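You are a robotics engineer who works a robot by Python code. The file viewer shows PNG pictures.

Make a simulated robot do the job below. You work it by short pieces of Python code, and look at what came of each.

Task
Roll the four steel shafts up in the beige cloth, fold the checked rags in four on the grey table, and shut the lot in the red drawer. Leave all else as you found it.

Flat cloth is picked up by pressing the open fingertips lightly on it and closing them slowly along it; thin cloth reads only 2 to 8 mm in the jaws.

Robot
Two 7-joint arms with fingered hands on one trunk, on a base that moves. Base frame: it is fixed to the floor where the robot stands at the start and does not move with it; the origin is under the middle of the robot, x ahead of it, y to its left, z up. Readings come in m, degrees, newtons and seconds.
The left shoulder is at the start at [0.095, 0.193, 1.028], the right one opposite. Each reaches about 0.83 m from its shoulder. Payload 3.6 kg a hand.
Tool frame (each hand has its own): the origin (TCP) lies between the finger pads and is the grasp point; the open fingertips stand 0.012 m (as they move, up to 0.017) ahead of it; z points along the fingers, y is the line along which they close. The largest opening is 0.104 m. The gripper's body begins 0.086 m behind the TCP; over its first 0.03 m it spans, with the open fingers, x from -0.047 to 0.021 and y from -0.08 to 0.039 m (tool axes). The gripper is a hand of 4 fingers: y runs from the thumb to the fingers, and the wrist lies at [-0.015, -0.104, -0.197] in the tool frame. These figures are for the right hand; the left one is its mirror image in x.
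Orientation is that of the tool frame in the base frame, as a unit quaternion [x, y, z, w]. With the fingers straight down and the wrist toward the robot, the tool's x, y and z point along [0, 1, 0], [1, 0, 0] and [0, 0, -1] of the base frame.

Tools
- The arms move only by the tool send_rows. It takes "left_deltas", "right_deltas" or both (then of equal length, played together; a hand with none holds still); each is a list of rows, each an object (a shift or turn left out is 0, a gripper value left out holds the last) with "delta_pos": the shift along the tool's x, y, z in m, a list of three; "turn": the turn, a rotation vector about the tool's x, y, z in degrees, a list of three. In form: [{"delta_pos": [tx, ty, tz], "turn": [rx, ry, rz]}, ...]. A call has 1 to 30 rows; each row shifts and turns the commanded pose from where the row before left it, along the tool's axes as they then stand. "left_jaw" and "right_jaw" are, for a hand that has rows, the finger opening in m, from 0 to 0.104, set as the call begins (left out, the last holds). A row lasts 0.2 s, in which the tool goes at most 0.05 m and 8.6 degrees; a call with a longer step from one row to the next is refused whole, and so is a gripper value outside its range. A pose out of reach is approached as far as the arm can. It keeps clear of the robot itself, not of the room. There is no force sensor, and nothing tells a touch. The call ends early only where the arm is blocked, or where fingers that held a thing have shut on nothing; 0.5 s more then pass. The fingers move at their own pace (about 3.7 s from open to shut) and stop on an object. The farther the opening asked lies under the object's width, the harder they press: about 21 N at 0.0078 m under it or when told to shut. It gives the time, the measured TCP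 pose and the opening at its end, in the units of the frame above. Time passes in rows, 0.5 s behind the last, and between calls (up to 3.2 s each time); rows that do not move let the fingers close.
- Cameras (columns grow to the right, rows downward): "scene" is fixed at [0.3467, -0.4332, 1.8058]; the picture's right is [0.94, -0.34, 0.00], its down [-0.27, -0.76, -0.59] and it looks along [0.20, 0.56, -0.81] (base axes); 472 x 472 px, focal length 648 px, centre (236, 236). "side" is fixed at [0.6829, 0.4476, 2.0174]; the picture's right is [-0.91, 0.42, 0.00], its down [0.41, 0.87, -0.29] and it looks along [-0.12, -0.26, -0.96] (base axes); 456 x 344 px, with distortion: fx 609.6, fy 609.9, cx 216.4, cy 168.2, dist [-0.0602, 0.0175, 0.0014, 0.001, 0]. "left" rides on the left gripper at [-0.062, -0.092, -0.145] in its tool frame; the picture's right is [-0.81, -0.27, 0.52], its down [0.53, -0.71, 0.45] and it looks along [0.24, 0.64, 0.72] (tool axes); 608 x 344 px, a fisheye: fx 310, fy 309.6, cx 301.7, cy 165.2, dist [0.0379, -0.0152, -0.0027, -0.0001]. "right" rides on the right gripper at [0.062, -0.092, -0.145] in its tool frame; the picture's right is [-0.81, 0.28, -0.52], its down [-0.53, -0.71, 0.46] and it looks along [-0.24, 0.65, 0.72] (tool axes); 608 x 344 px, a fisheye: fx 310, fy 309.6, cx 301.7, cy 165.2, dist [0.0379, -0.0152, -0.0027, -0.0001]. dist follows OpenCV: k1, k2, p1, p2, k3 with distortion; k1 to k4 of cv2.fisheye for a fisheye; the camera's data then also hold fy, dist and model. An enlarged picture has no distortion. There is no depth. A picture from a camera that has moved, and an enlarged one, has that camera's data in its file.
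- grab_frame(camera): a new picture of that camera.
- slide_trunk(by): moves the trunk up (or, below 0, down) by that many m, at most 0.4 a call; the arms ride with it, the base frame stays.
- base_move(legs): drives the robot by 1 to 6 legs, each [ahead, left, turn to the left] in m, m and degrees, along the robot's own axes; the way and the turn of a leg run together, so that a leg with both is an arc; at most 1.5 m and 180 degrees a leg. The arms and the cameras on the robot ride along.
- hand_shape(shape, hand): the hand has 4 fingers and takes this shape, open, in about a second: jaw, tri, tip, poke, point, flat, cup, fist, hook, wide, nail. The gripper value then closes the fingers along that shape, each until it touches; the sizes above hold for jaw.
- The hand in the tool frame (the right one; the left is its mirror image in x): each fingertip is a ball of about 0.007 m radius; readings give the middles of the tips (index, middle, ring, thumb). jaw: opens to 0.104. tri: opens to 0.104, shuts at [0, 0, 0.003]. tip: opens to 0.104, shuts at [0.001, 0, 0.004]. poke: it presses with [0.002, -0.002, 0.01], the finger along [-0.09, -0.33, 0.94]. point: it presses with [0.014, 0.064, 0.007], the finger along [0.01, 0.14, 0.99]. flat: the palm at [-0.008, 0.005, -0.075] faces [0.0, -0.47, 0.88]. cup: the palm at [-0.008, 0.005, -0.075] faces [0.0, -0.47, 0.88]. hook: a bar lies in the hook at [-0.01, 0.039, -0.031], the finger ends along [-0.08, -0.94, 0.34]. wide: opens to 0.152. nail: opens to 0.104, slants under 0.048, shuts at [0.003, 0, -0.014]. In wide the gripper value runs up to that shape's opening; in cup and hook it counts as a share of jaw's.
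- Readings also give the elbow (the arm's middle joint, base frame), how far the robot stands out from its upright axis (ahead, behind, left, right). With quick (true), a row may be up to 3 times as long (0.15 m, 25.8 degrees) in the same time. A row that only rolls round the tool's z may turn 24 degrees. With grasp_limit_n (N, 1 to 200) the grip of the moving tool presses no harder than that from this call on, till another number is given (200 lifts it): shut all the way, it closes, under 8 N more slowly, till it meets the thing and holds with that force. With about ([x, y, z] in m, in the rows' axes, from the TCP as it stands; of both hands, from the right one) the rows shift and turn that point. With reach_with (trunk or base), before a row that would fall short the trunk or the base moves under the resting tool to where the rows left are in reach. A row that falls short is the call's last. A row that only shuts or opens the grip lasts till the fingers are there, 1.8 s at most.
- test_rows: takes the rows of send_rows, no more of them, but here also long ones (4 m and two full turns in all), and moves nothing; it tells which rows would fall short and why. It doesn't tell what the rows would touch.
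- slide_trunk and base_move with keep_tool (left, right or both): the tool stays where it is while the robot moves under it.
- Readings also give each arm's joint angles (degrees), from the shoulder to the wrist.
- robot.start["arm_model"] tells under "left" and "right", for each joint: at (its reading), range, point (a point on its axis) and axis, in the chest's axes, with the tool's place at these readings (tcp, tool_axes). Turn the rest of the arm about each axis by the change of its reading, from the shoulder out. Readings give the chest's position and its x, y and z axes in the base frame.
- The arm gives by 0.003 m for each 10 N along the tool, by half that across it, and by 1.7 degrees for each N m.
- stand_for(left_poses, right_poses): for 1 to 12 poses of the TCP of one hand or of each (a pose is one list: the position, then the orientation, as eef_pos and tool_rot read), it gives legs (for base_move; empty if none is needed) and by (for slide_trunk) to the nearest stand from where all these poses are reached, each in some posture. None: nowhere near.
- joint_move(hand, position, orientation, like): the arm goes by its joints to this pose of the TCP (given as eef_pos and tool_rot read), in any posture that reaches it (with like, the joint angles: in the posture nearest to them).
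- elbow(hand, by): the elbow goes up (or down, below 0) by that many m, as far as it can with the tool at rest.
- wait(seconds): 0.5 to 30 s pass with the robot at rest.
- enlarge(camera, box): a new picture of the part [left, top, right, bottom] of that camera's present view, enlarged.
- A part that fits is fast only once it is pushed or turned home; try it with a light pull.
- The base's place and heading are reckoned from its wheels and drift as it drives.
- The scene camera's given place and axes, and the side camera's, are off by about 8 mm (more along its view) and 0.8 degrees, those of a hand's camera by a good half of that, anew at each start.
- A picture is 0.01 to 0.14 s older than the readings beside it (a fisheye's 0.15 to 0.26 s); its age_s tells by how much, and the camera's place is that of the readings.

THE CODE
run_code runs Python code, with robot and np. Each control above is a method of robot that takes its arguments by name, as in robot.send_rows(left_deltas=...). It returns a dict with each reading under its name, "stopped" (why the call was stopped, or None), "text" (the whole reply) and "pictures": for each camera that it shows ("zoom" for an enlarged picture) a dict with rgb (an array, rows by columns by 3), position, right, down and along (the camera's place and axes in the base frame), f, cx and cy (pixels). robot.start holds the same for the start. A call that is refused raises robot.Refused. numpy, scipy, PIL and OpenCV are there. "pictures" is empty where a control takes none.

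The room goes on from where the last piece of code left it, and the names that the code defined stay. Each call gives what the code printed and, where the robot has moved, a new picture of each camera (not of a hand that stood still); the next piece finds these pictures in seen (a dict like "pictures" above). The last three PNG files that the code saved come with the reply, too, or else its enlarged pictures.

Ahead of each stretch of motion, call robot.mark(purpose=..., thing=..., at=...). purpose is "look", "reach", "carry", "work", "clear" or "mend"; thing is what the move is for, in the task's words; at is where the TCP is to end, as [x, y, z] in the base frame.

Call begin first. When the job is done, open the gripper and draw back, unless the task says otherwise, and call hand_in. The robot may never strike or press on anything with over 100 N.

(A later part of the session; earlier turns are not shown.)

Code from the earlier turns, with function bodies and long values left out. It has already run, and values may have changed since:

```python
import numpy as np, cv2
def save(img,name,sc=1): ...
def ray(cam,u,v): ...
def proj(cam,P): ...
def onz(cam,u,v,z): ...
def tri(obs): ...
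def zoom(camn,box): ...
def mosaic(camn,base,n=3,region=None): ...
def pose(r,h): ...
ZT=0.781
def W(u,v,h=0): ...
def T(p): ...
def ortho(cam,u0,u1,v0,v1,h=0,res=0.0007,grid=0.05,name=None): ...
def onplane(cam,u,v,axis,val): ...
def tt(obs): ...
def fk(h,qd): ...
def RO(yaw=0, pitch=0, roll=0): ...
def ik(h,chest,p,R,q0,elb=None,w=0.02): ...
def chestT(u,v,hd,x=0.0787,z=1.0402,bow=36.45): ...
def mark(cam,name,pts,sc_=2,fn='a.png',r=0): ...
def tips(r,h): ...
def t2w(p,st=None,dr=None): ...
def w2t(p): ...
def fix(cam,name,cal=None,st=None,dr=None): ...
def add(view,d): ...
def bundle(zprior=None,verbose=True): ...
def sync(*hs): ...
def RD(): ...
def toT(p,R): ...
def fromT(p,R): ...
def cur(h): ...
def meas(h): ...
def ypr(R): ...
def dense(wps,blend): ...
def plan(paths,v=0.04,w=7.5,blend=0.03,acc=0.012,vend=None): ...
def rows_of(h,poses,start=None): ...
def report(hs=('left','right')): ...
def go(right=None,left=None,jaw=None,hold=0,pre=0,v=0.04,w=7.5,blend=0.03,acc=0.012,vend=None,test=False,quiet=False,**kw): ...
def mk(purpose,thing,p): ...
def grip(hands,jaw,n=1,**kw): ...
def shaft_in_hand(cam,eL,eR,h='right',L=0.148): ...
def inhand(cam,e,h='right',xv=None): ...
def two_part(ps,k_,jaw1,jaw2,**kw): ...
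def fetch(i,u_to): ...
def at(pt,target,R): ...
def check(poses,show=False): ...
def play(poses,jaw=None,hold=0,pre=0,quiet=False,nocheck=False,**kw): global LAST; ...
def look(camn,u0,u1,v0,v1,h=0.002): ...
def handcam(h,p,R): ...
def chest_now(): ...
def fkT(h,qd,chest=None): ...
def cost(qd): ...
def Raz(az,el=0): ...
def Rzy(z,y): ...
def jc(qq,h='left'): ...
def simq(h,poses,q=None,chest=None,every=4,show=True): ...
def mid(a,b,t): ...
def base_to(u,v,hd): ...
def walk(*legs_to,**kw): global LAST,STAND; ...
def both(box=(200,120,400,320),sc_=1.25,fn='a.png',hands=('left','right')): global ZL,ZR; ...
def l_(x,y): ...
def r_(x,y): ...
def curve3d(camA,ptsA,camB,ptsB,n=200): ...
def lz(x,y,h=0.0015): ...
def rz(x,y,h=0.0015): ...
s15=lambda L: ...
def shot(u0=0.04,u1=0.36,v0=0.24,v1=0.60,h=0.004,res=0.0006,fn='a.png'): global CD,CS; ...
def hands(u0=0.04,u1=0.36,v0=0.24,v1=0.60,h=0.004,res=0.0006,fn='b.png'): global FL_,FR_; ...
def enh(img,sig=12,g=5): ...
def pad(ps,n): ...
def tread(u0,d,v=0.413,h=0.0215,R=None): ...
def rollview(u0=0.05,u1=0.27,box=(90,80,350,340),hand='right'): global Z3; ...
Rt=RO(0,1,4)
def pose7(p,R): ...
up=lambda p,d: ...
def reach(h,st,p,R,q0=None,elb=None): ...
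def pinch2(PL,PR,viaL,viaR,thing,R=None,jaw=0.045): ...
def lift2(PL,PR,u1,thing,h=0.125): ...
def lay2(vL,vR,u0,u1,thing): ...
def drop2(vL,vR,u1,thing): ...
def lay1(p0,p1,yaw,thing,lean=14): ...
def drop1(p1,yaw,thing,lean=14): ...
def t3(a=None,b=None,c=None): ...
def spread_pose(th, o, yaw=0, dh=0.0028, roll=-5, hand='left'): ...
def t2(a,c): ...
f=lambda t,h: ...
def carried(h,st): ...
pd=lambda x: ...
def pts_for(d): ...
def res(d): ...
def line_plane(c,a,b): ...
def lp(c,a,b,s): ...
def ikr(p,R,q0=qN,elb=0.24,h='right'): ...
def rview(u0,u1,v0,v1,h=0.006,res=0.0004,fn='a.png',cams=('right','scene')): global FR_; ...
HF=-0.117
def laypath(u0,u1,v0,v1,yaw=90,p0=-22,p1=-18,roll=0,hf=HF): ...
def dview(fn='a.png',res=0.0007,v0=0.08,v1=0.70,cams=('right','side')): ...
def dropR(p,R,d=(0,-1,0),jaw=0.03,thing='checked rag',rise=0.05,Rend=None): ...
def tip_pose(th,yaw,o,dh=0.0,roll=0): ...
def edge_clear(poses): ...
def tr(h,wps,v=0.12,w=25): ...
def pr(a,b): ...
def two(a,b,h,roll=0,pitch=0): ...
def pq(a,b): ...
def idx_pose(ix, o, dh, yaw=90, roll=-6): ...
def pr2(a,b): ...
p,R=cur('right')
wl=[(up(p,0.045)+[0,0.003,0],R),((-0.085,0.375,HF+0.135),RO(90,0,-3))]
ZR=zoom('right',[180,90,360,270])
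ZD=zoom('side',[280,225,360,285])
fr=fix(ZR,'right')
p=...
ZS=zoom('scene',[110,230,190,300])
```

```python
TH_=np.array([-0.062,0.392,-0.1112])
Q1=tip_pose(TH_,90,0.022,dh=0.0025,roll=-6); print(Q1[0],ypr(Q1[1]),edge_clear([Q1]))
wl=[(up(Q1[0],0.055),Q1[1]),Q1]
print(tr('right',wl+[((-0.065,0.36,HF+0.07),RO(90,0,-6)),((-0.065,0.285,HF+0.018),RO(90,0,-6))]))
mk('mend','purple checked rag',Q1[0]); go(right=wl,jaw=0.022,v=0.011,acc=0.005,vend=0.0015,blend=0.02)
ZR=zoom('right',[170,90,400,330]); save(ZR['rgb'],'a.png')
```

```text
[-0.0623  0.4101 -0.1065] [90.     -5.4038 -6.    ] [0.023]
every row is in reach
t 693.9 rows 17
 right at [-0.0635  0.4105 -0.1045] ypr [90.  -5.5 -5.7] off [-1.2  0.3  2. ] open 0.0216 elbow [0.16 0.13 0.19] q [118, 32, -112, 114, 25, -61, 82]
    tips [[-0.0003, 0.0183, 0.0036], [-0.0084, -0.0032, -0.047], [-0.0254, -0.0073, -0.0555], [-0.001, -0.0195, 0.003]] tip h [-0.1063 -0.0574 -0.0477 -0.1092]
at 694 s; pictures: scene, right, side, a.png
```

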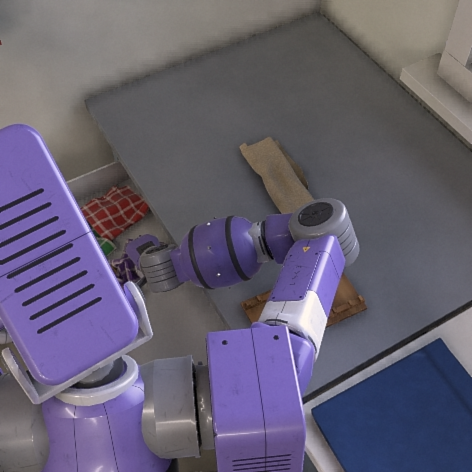

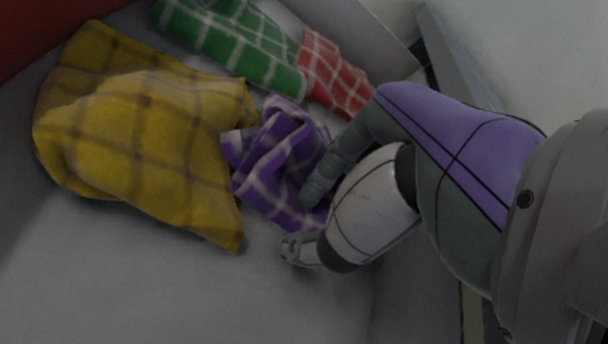

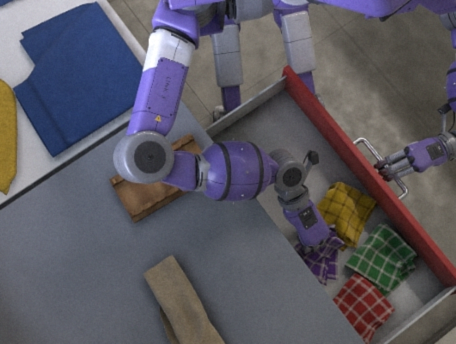

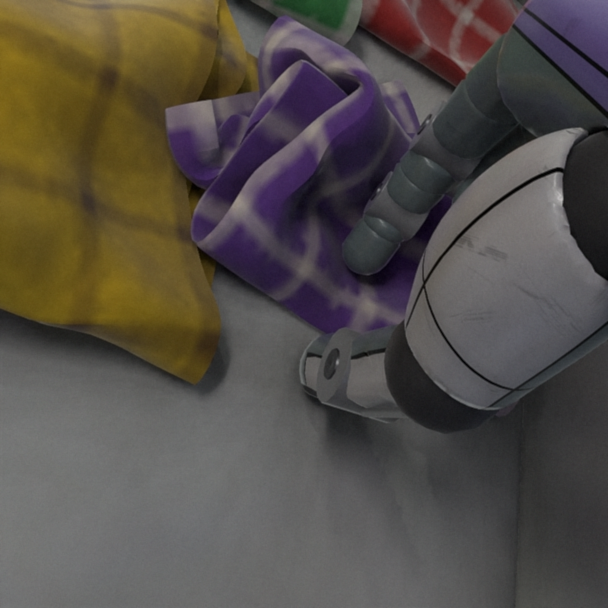

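```python
mk('mend','purple checked rag',Q1[0]); grip(['right'],0.0,n=2)
ZR=zoom('right',[170,90,400,330]); save(ZR['rgb'],'a.png')
```

```text
t 696.2 rows 2
 right at [-0.0627  0.411  -0.106 ] ypr [90.  -5.6 -5.8] off [-0.4  0.9  0.5] open 0.0 elbow [0.16 0.13 0.19] q [118, 32, -112, 114, 24, -61, 82]
    tips [[0.002, 0.0028, 0.0043], [-0.0088, -0.0042, -0.0543], [-0.0246, -0.0058, -0.062], [-0.0058, -0.0035, 0.002]] tip h [-0.1102 -0.0518 -0.0427 -0.1077]
at 696 s; pictures: scene, right, side, a.png
```

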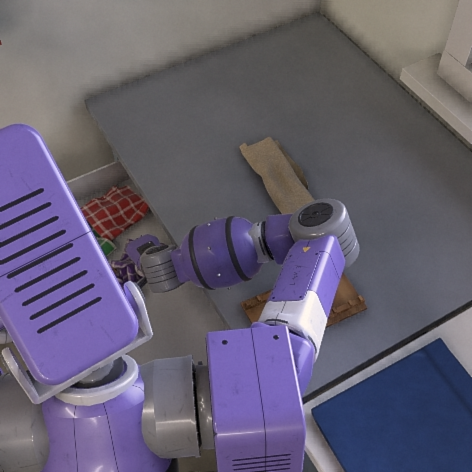

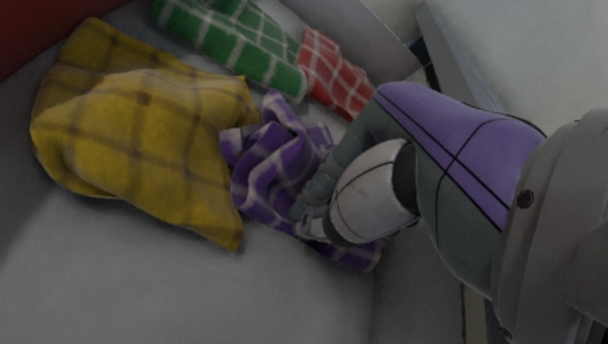

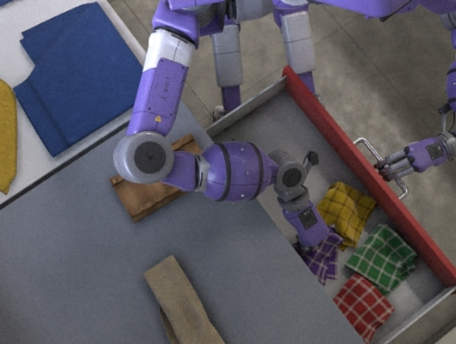

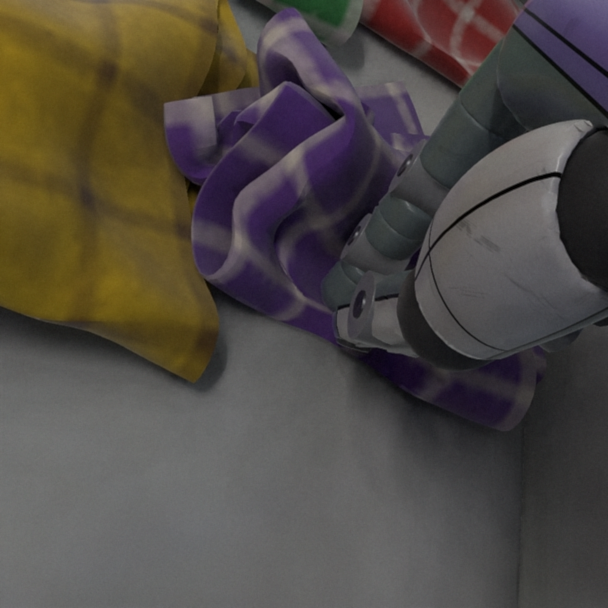

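```python
p,R=cur('right')
wl=[(p+[0,-0.002,-0.0007],R),(p+[0,-0.055,-0.0007],RO(90,-3,-6))]
mk('mend','purple checked rag',wl[-1][0]); go(right=wl,v=0.007,acc=0.002,blend=0.002)
ZR=zoom('right',[170,90,400,330]); save(ZR['rgb'],'a.png')
rview(-0.20,0.02,0.30,0.54,HF+0.008,0.0004,'b.png',cams=('right','side'))
```

```text
t 698.9 rows 12
 right at [-0.0631  0.3566 -0.106 ] ypr [90.1 -3.4 -6. ] off [-0.8  1.4  1.2] open 0.0 elbow [0.18 0.11 0.19] q [117, 37, -114, 124, 22, -66, 84]
    tips [[0.002, 0.0028, 0.0043], [-0.0081, -0.0022, -0.059], [-0.025, -0.0041, -0.0656], [-0.0058, -0.0035, 0.002]] tip h [-0.1103 -0.0467 -0.0385 -0.1076]
at 699 s; pictures: scene, right, side, a.png, b.png
```

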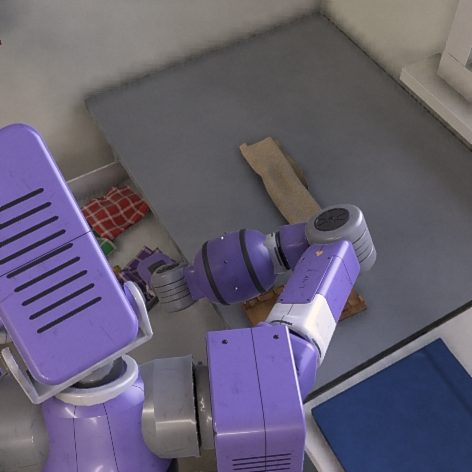

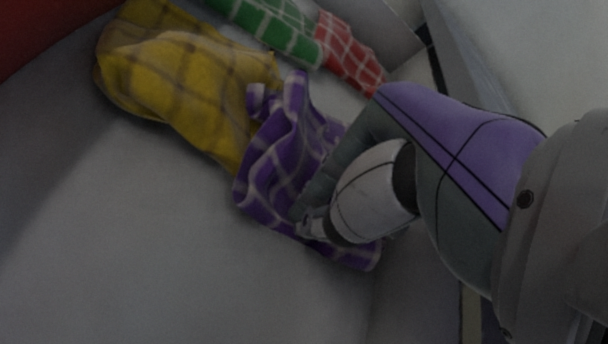

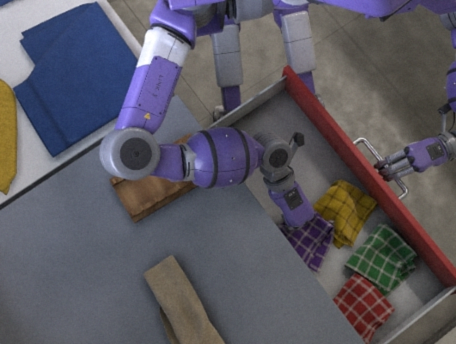

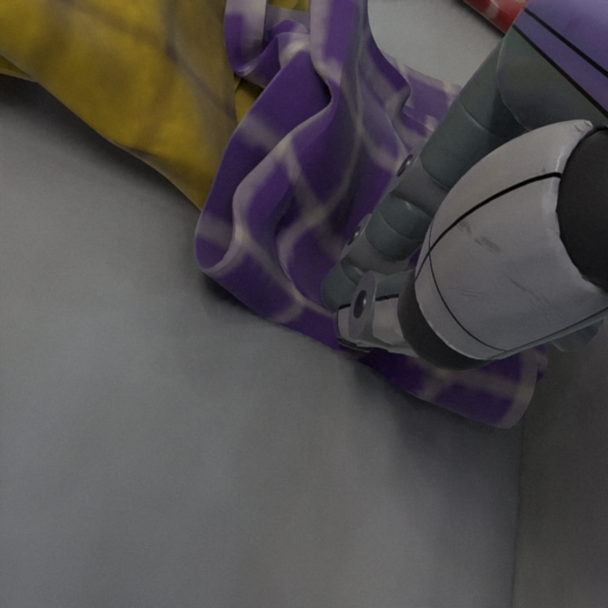

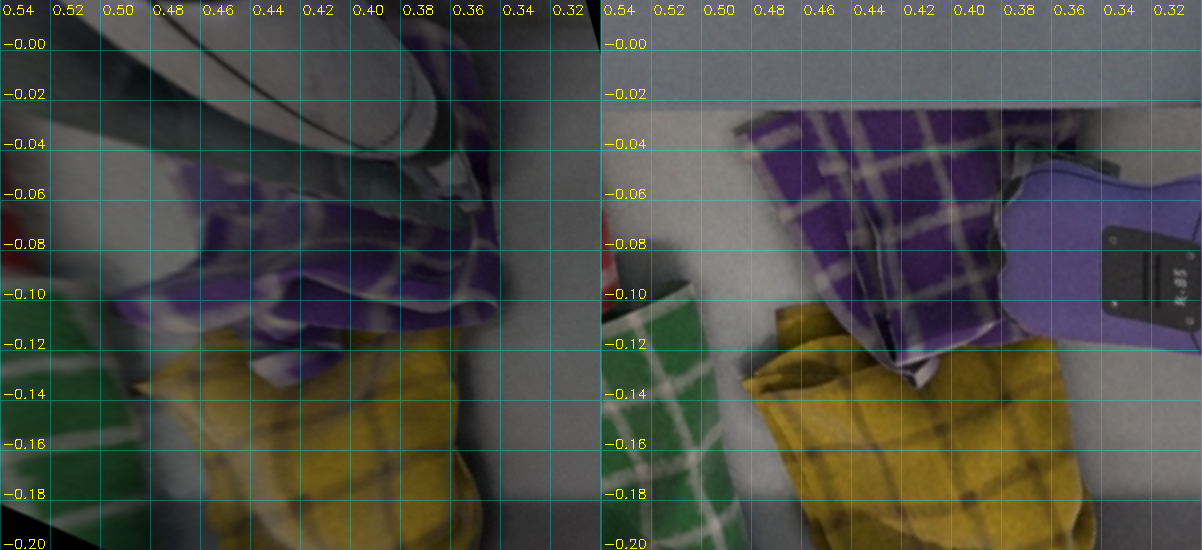

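```python
p,R=cur('right')
wl=[(p+[0.0,-0.058,0.0],RO(90,0,-6))]
print(tr('right',wl))
mk('mend','purple checked rag',wl[-1][0]); go(right=wl,v=0.008,acc=0.002)
ZR=zoom('right',[170,50,400,290]); ZD=zoom('side',[265,195,345,255])
save(np.hstack([cv2.resize(ZR['rgb'],(750,750)),cv2.resize(ZD['rgb'],(1000,750))]),'a.png')
rview(-0.20,0.02,0.26,0.50,HF+0.008,0.0004,'b.png',cams=('right','side'))
```

```text
every row is in reach
t 701.4 rows 11
 right at [-0.0627  0.2984 -0.1059] ypr [90.1 -0.3 -5.9] off [-0.4  1.2  1.3] open 0.0 elbow [0.19 0.08 0.19] q [117, 42, -117, 134, 21, -71, 85]
    tips [[0.0016, 0.002, 0.0037], [-0.0081, -0.0022, -0.059], [-0.025, -0.0041, -0.0656], [-0.0058, -0.0035, 0.002]] tip h [-0.1097 -0.0464 -0.0381 -0.1073]
at 701 s; pictures: scene, right, side, a.png, b.png
```

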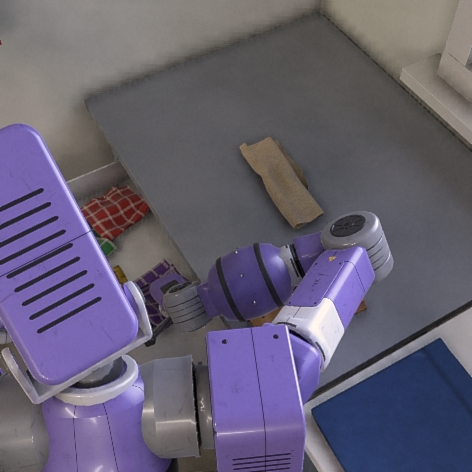

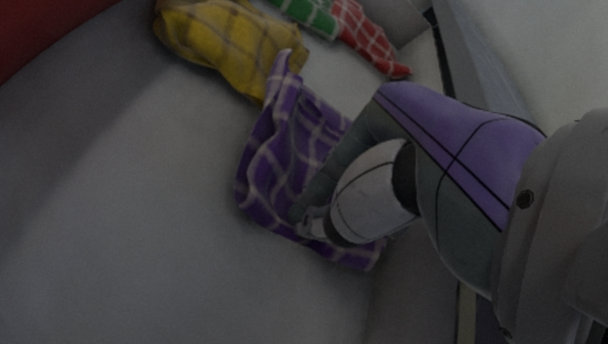

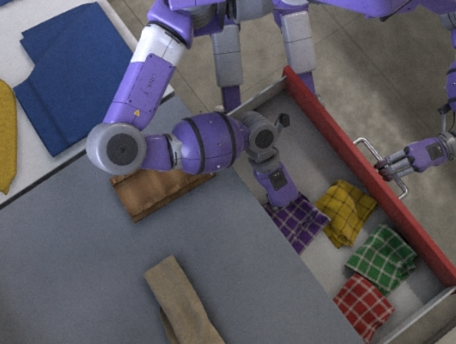

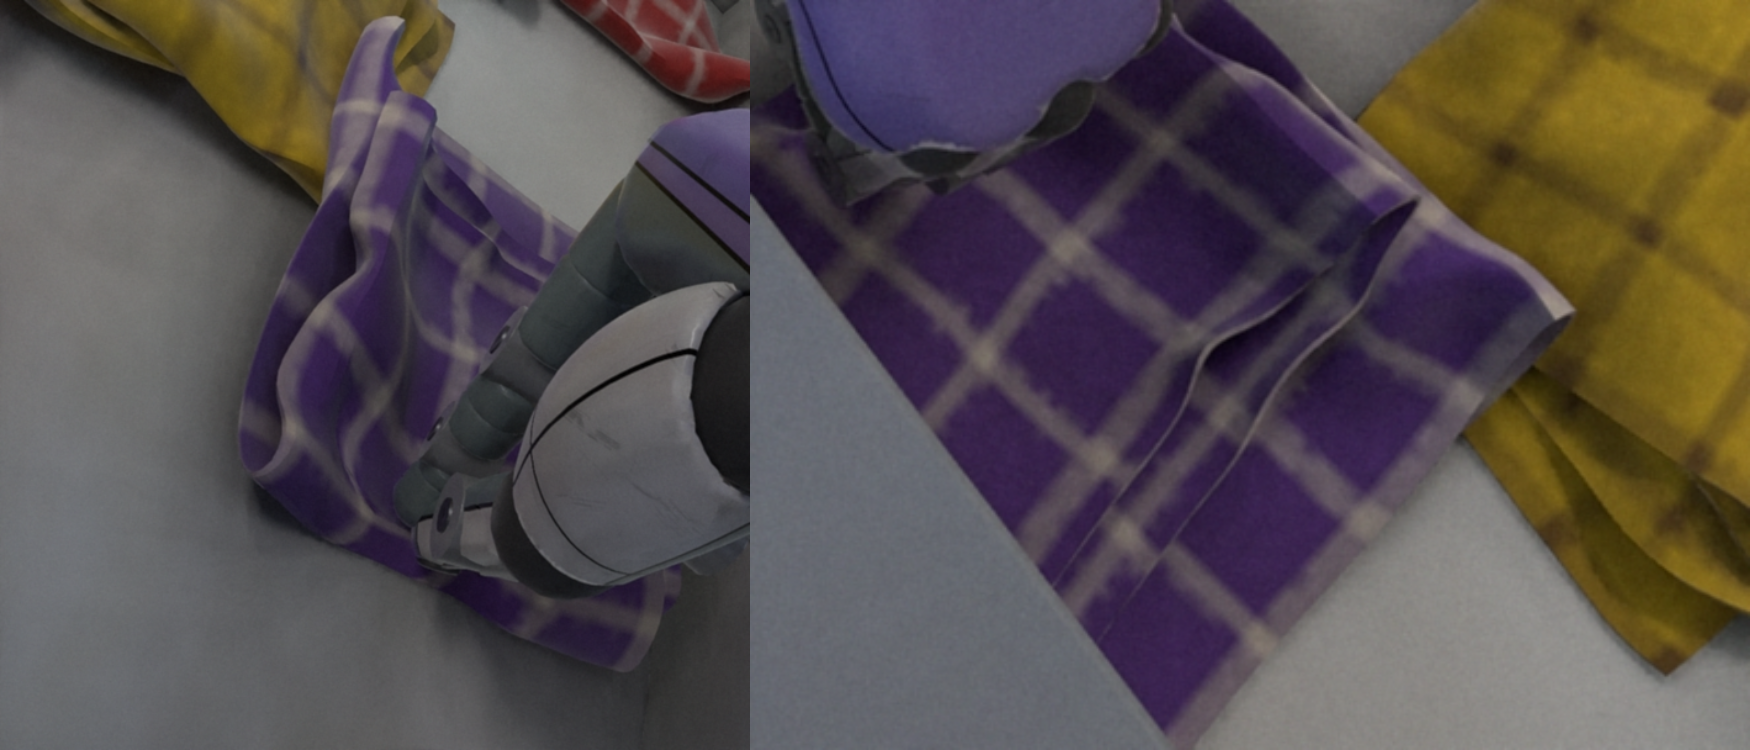

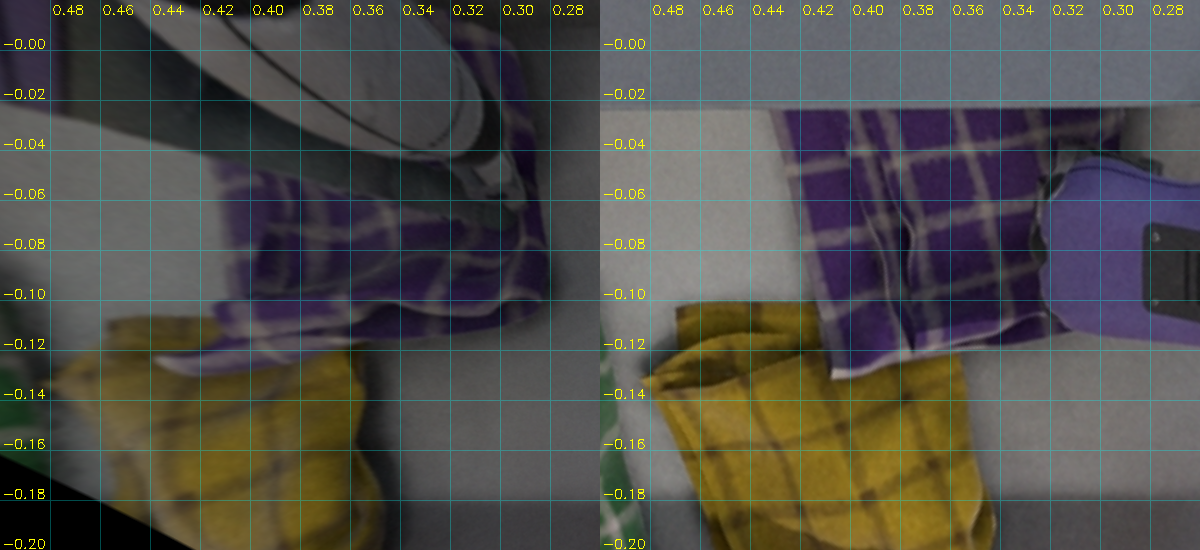

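```python
p,R=cur('right')
mk('clear','purple checked rag',(-0.085,0.31,HF+0.14))
play({'right':[(up(p,0.003),R),(up(p,0.005),R)]},jaw=0.03,hold=3)
wl=[(up(p,0.04),R),((-0.085,0.31,HF+0.14),RO(84,4,-3))]
go(right=wl,v=0.022,acc=0.005,blend=0.03)
ZR=zoom('right',[180,120,380,320]); ZD=zoom('side',[255,185,345,253])
save(np.hstack([cv2.resize(ZR['rgb'],(750,750)),cv2.resize(ZD['rgb'],(1000,750))]),'a.png')
rview(-0.26,0.02,0.24,0.52,HF+0.008,0.0005,'b.png',cams=('right','side','scene'))
```

```text
t 702.6 rows 5
 right at [-0.0625  0.2976 -0.1034] ypr [90.1 -0.1 -5.8] off [-0.1  0.5 -1.2] open 0.0307 elbow [0.19 0.08 0.19] q [117, 42, -117, 134, 22, -71, 85]
    tips [[0.0, 0.0216, 0.0042], [-0.0074, -0.0037, -0.0483], [-0.0249, -0.0071, -0.0563], [0.0003, -0.0233, 0.0033]] tip h [-0.1075 -0.0546 -0.0449 -0.1068]
t 705.1 rows 11
 right at [-0.0854  0.3098  0.0223] ypr [84.2  4.  -3. ] off [-0.4 -0.2 -0.7] open 0.0309 elbow [0.19 0.1  0.28] q [134, 38, -102, 138, 54, -79, 86]
    tips [[0.0, 0.0216, 0.0042], [-0.0084, -0.0023, -0.0472], [-0.0249, -0.0071, -0.0563], [0.0003, -0.0233, 0.0033]] tip h [0.0166 0.0699 0.0802 0.0206]
at 705 s; pictures: scene, right, side, a.png, b.png
```

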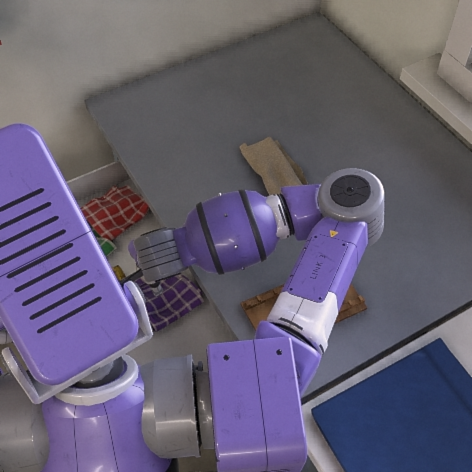

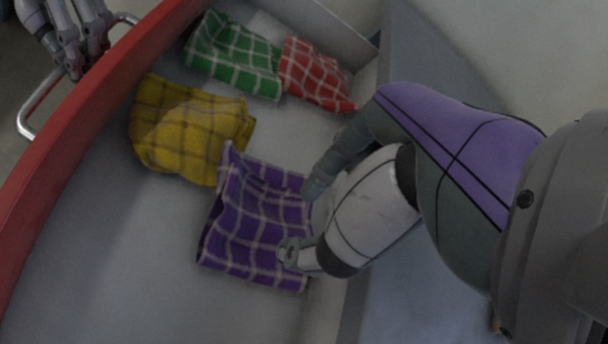

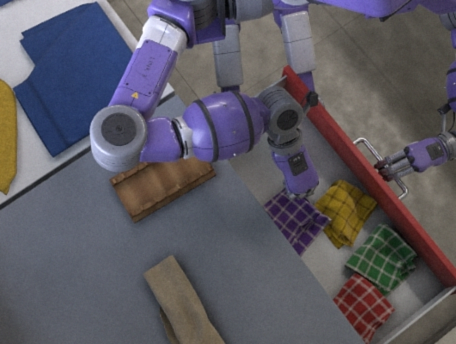

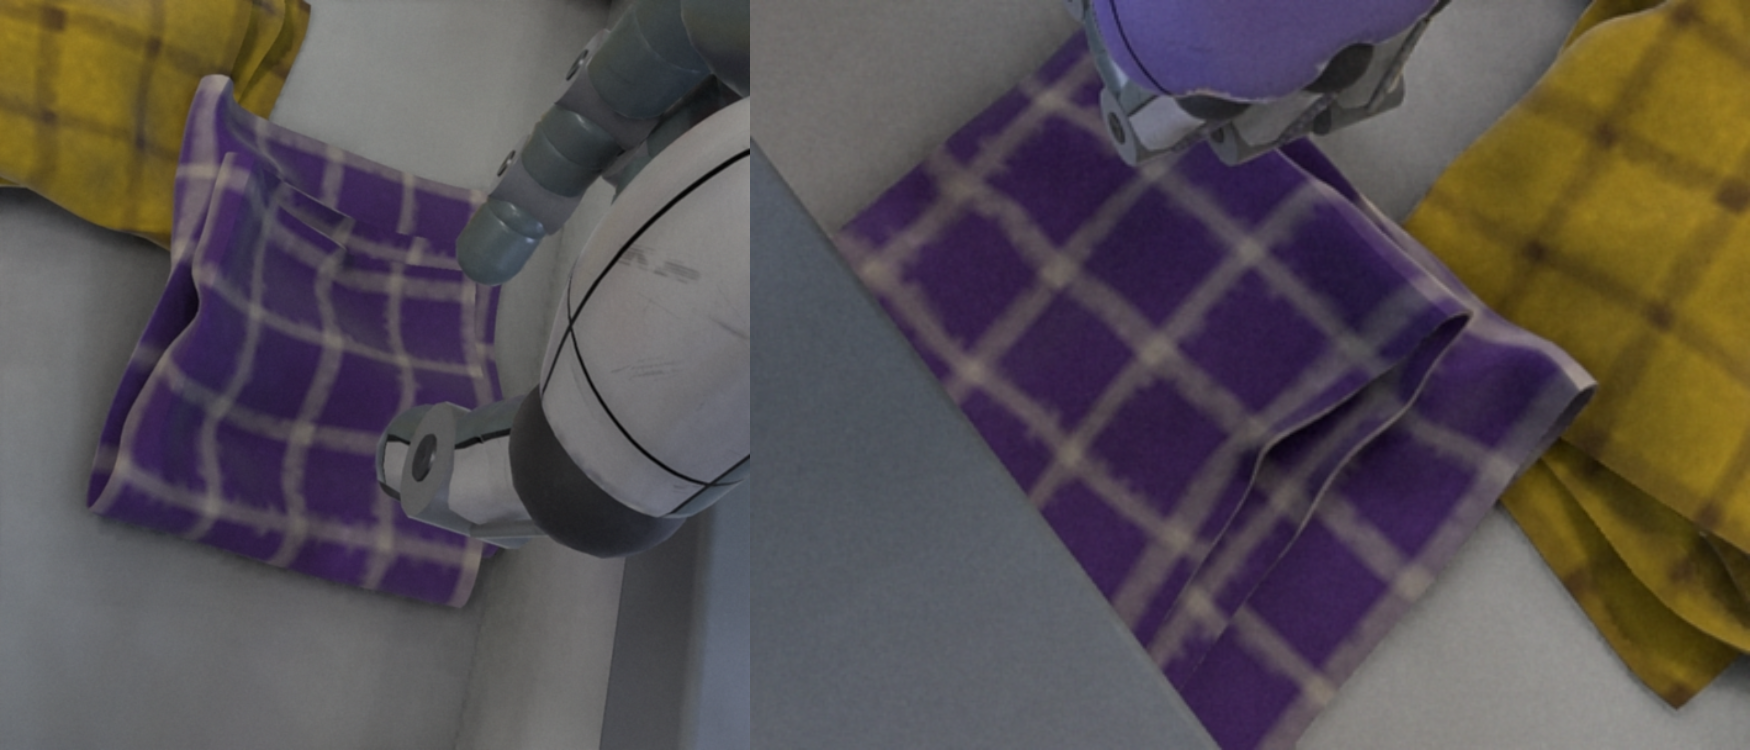

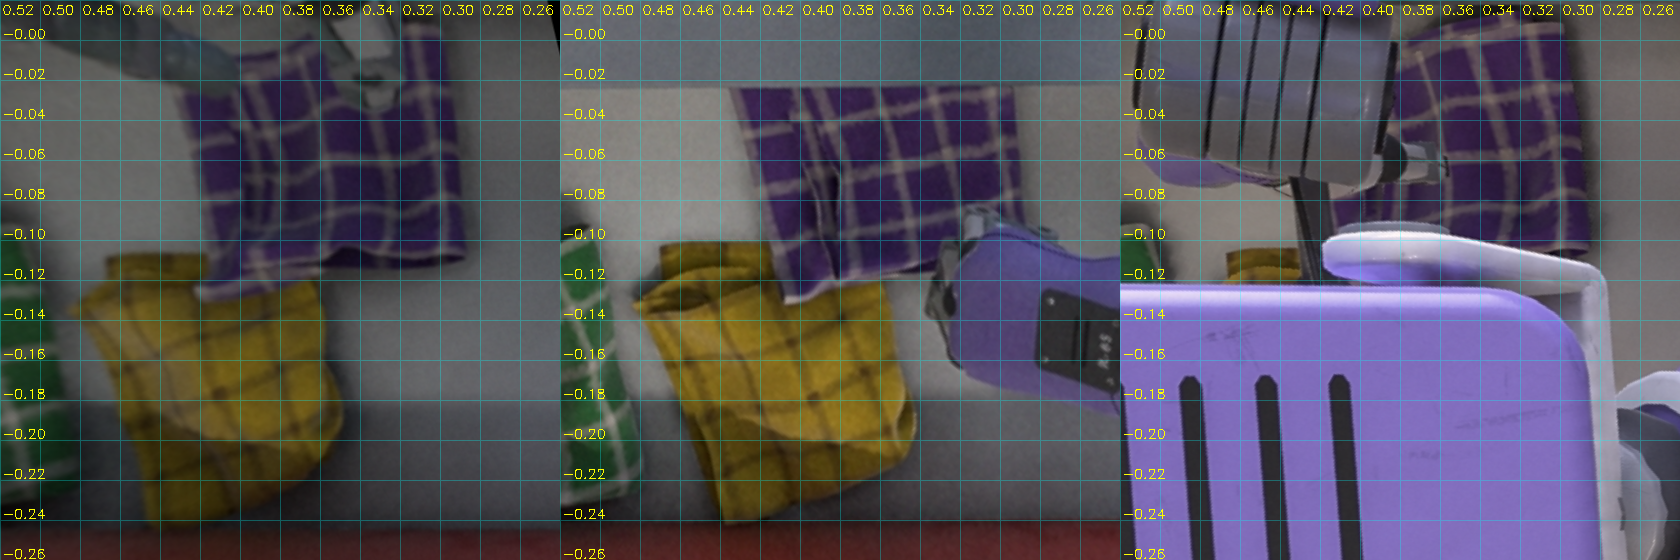

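```python
shot(0.16,0.42,0.24,0.58,0.012,0.0005,'a.png')
ZS=zoom('scene',[225,125,345,245]); ZD=zoom('side',[120,245,250,344])
save(np.hstack([cv2.resize(ZS['rgb'],(750,750)),cv2.resize(ZD['rgb'],(985,750))]),'b.png')
t1=tread(0.222,0.07,v=0.41,h=0.0195); t2=tread(0.262,0.07,v=0.41,h=0.0195)
wl=[((0.02,0.35,0.085),RO(55)),(up(t1[0][0],0.03),Rt)]+t1+[(up(t1[-1][0],0.015),Rt)]+t2+tread(0.30,0.07,v=0.41,h=0.0195)
print(tr('right',wl))
ps=plan({'right':wl},0.04,7.5,0.01,0.01)['right']; _=simq('right',ps,every=5)
```

```text
every row is in reach
right 0 [128.  40. -96. 138.  54. -84.  83.] tcp [-0.08  0.31  0.03] elbow [0.18 0.11 0.25] wrist [-0.09  0.22  0.23] err 0.0
right 5 [123.  46. -80. 128.  56. -98.  88.] tcp [0.02 0.35 0.08] elbow [0.2  0.08 0.24] wrist [-0.03  0.26  0.28] err 0.0001
right 10 [ 122.   45.  -80.  105.   52. -104.  101.] tcp [0.14 0.39 0.07] elbow [0.19 0.09 0.23] wrist [0.05 0.34 0.27] err 0.0001
right 15 [116.  42. -78.  78.  45. -95.  98.] tcp [0.27 0.41 0.02] elbow [0.19 0.09 0.21] wrist [0.17 0.38 0.22] err 0.0001
right 20 [113.  42. -71.  70.  41. -92.  90.] tcp [0.31 0.41 0.02] elbow [0.19 0.1  0.2 ] wrist [0.21 0.38 0.22] err 0.0001
right 23 [112.  40. -66.  58.  38. -87.  81.] tcp [0.35 0.41 0.02] elbow [0.18 0.1  0.2 ] wrist [0.25 0.38 0.22] err 0.0001
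at 705 s; pictures: scene, side, a.png, b.png
```

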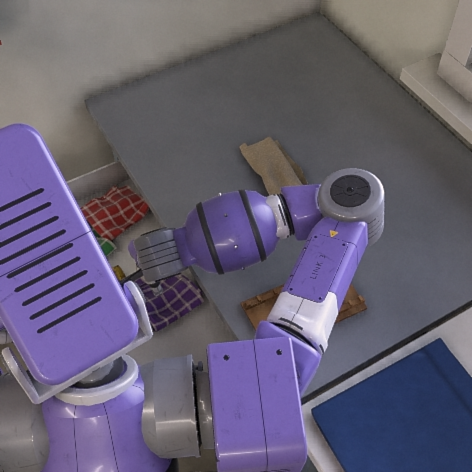

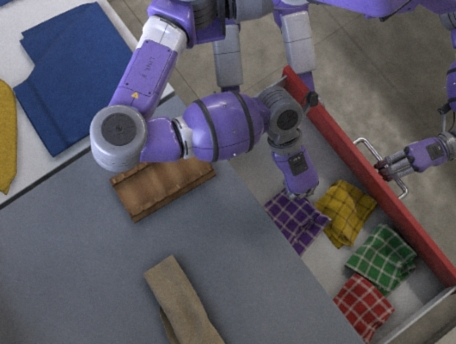

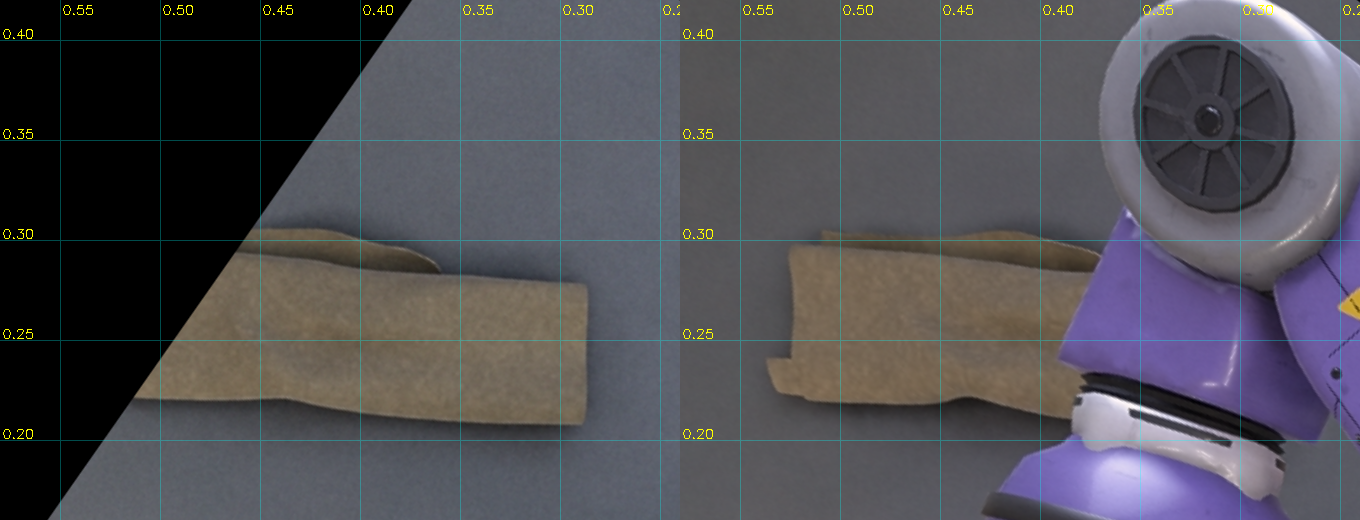

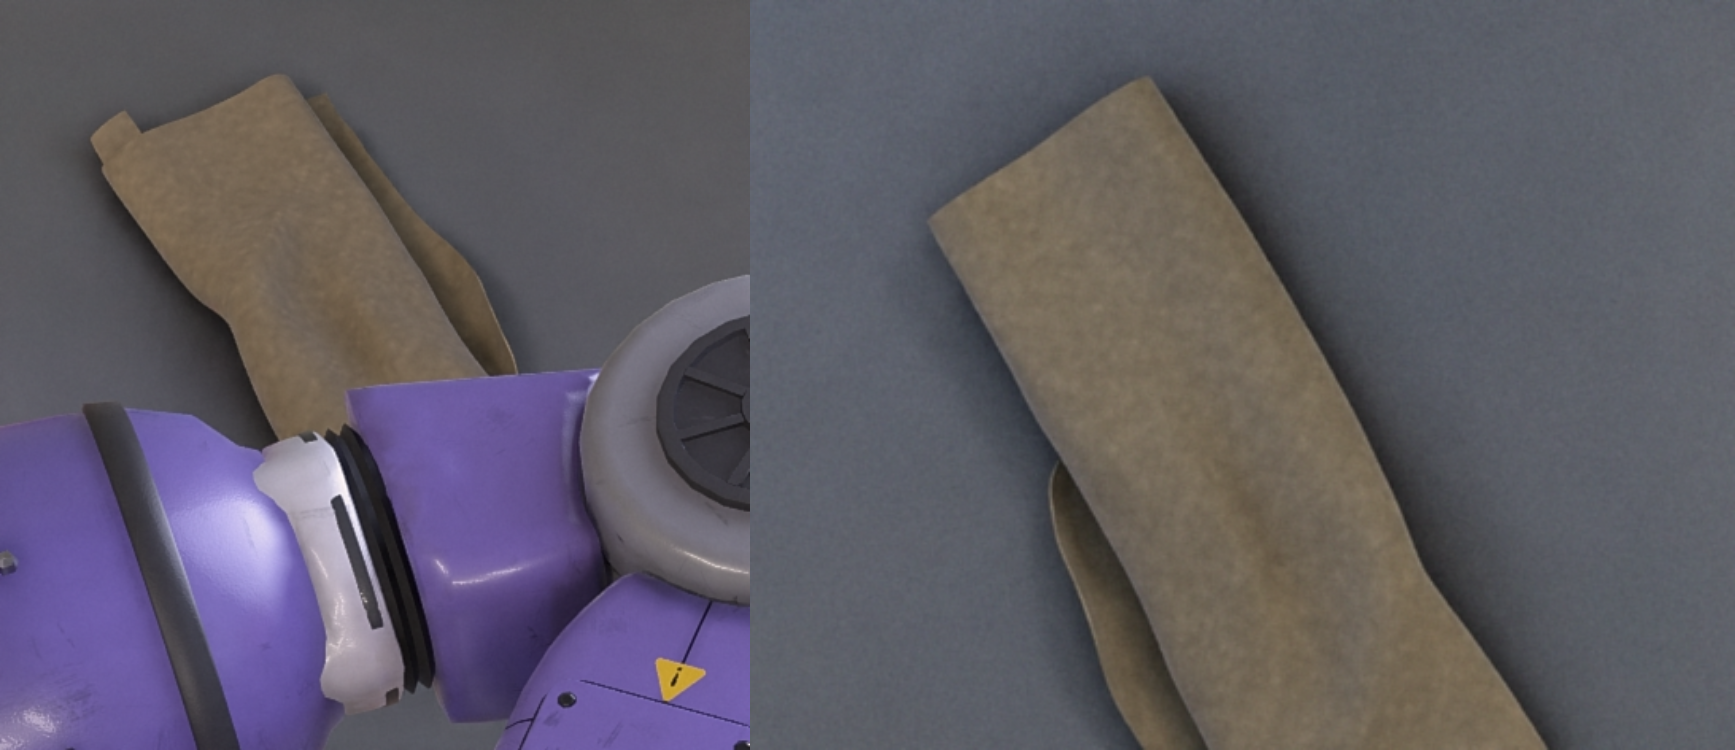

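```python
t1=tread(0.238,0.06,v=0.41,h=0.0195)
mk('reach','beige cloth roll',t1[1][0])
LAST=robot.hand_shape(shape='jaw',hand='right')
wl=[((-0.03,0.335,0.085),RO(62)),((0.14,0.39,0.085),RO(14,1,3)),(up(t1[1][0],0.035),Rt)]
go(right=wl,jaw=0.018,v=0.03,w=7,acc=0.008,blend=0.05,hold=1)
ZR=zoom('right',[130,70,400,340]); save(ZR['rgb'],'a.png')
rview(0.16,0.36,0.27,0.55,0.016,0.0004,'b.png',cams=('right','scene'))
```

```text
t 709.8 rows 18
 right at [0.2221 0.4117 0.0573] ypr [0.  1.1 3.7] off [ 0.  -0.1 -1.6] open 0.0177 elbow [0.19 0.09 0.28] q [133, 41, -100, 85, 61, -94, 110]
    tips [[0.0059, 0.0154, 0.0036], [-0.011, 0.0159, 0.0038], [-0.0271, 0.016, 0.0006], [-0.0006, -0.0173, 0.0042]] tip h [0.0538 0.0525 0.0546 0.0534]
at 710 s; pictures: scene, right, side, a.png, b.png
```

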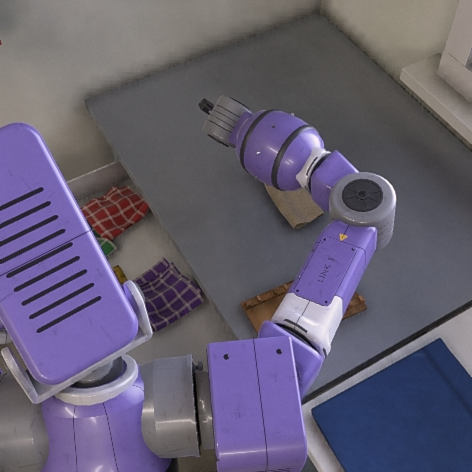

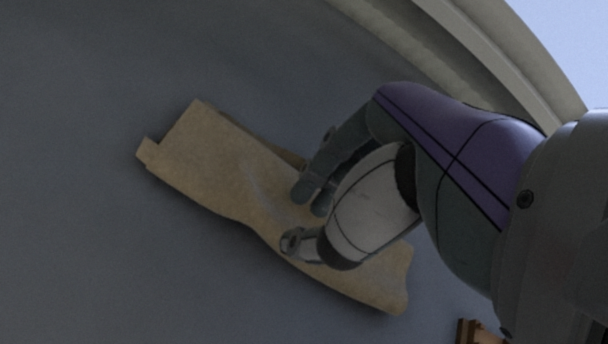

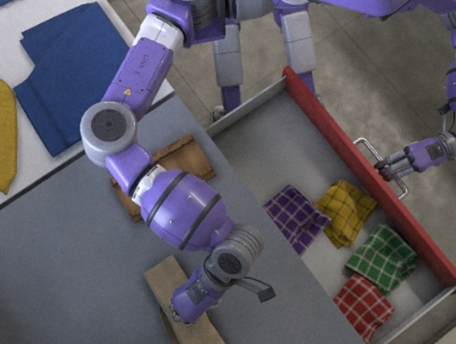

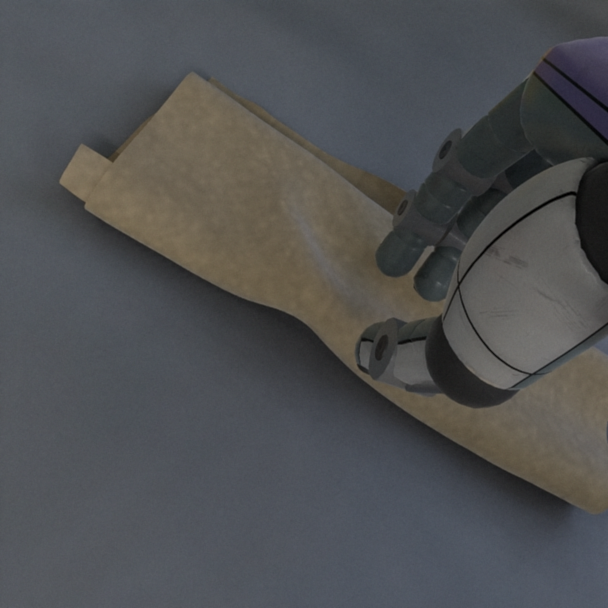

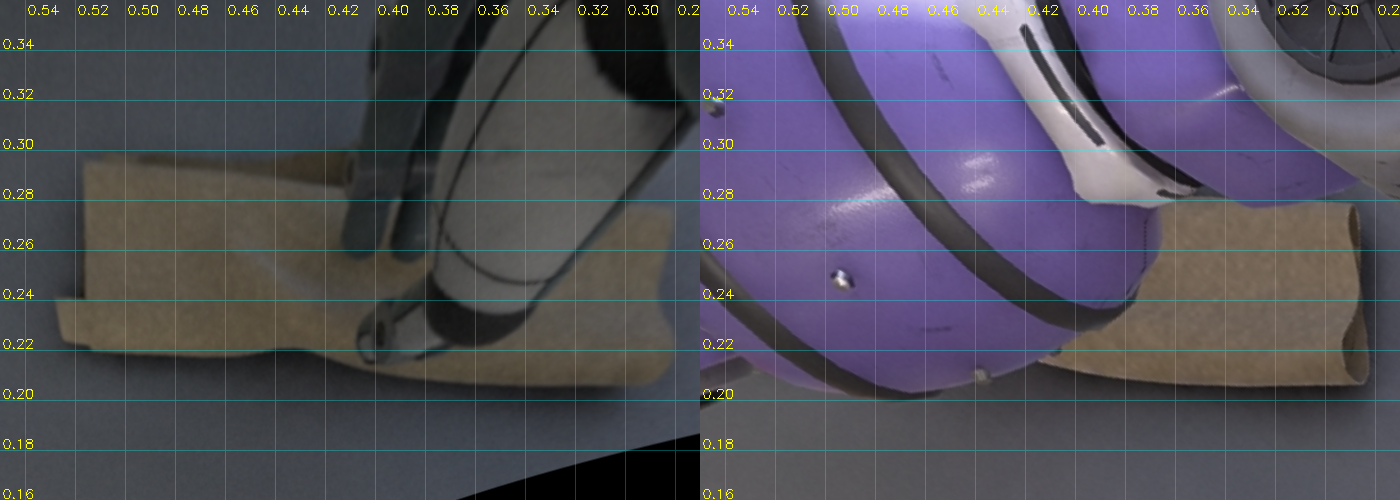

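```python
mk('reach','beige cloth roll',t1[1][0]); go(right=[t1[1]],v=0.01,acc=0.004,vend=0.0015)
ZR=zoom('right',[130,70,400,340]); save(ZR['rgb'],'a.png')
rview(0.16,0.36,0.27,0.55,0.016,0.0004,'b.png',cams=('right','side'))
```

```text
t 711.8 rows 8
 right at [0.2218 0.4116 0.0233] ypr [0.1 0.9 3.7] off [-0.3 -0.1 -0.6] open 0.0177 elbow [0.19 0.09 0.26] q [131, 41, -102, 85, 59, -91, 112]
    tips [[0.0059, 0.0154, 0.0036], [-0.011, 0.0159, 0.0038], [-0.0271, 0.016, 0.0006], [-0.0006, -0.0173, 0.0042]] tip h [0.0198 0.0185 0.0207 0.0193]
at 712 s; pictures: scene, right, side, a.png, b.png
```

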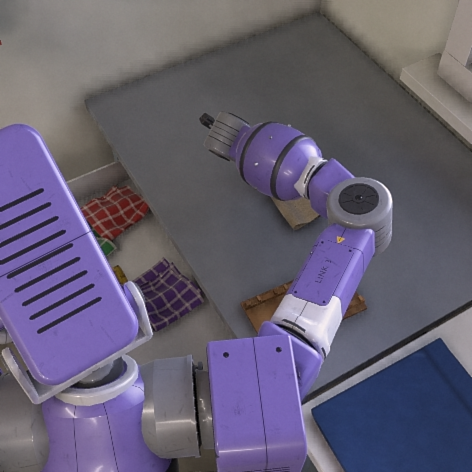

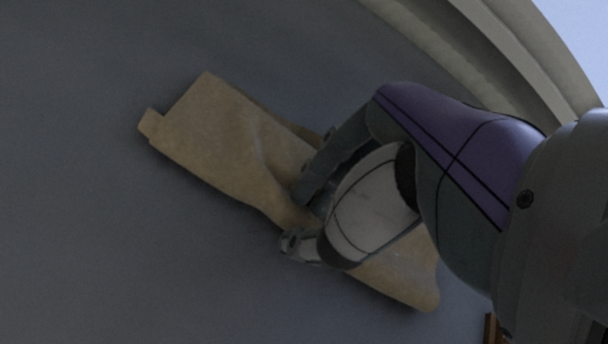

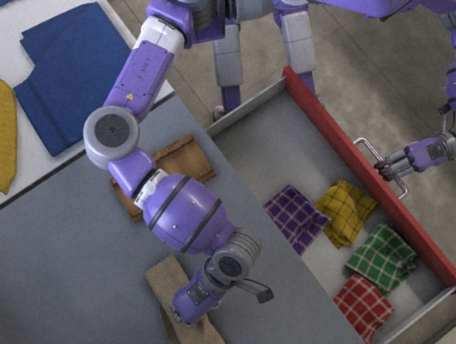

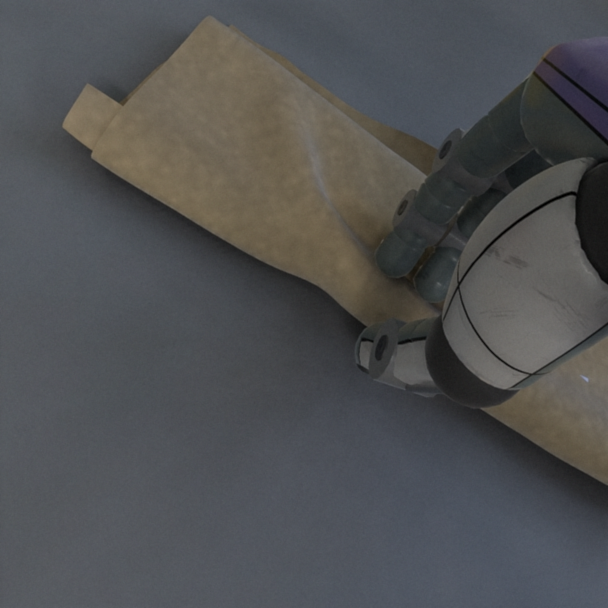

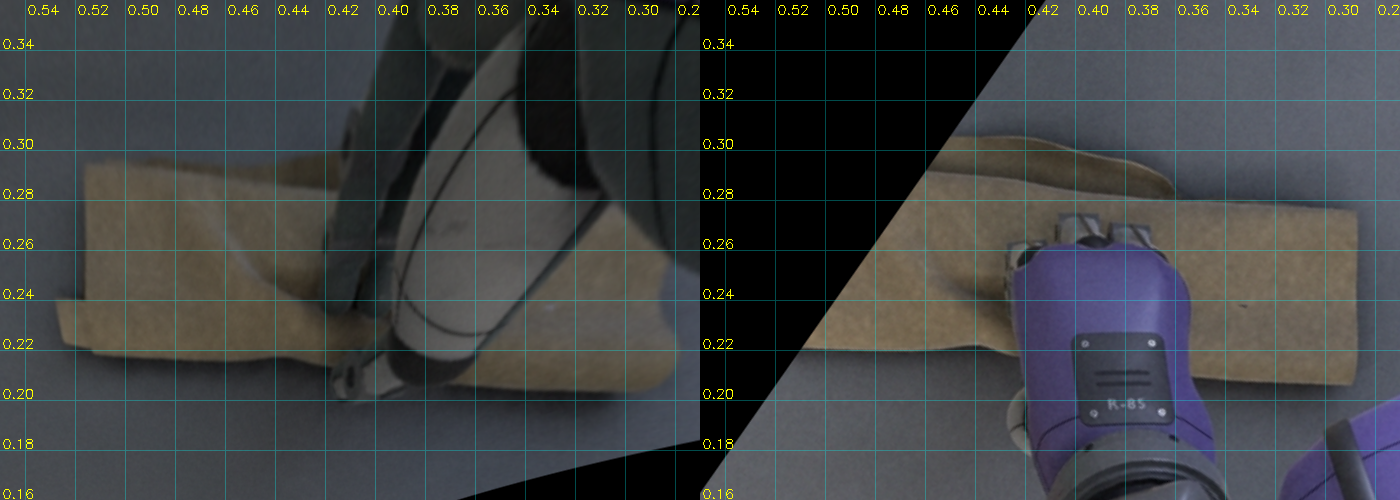

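```python
mk('work','beige cloth roll',t1[2][0]); go(right=[t1[2]],v=0.006,acc=0.002)
ZR=zoom('right',[130,70,400,340]); save(ZR['rgb'],'a.png')
rview(0.18,0.38,0.27,0.55,0.016,0.0004,'b.png',cams=('right','side'))
```

```text
t 715.0 rows 13
 right at [0.2805 0.4117 0.0246] ypr [0.1 0.9 3.7] off [-1.5 -0.1  0.7] open 0.0172 elbow [0.2  0.08 0.26] q [130, 43, -101, 75, 58, -85, 103]
    tips [[0.0059, 0.0154, 0.0036], [-0.011, 0.0175, 0.005], [-0.0271, 0.016, 0.0006], [-0.0006, -0.0173, 0.0042]] tip h [0.0211 0.0186 0.022  0.0206]
at 715 s; pictures: scene, right, side, a.png, b.png
```

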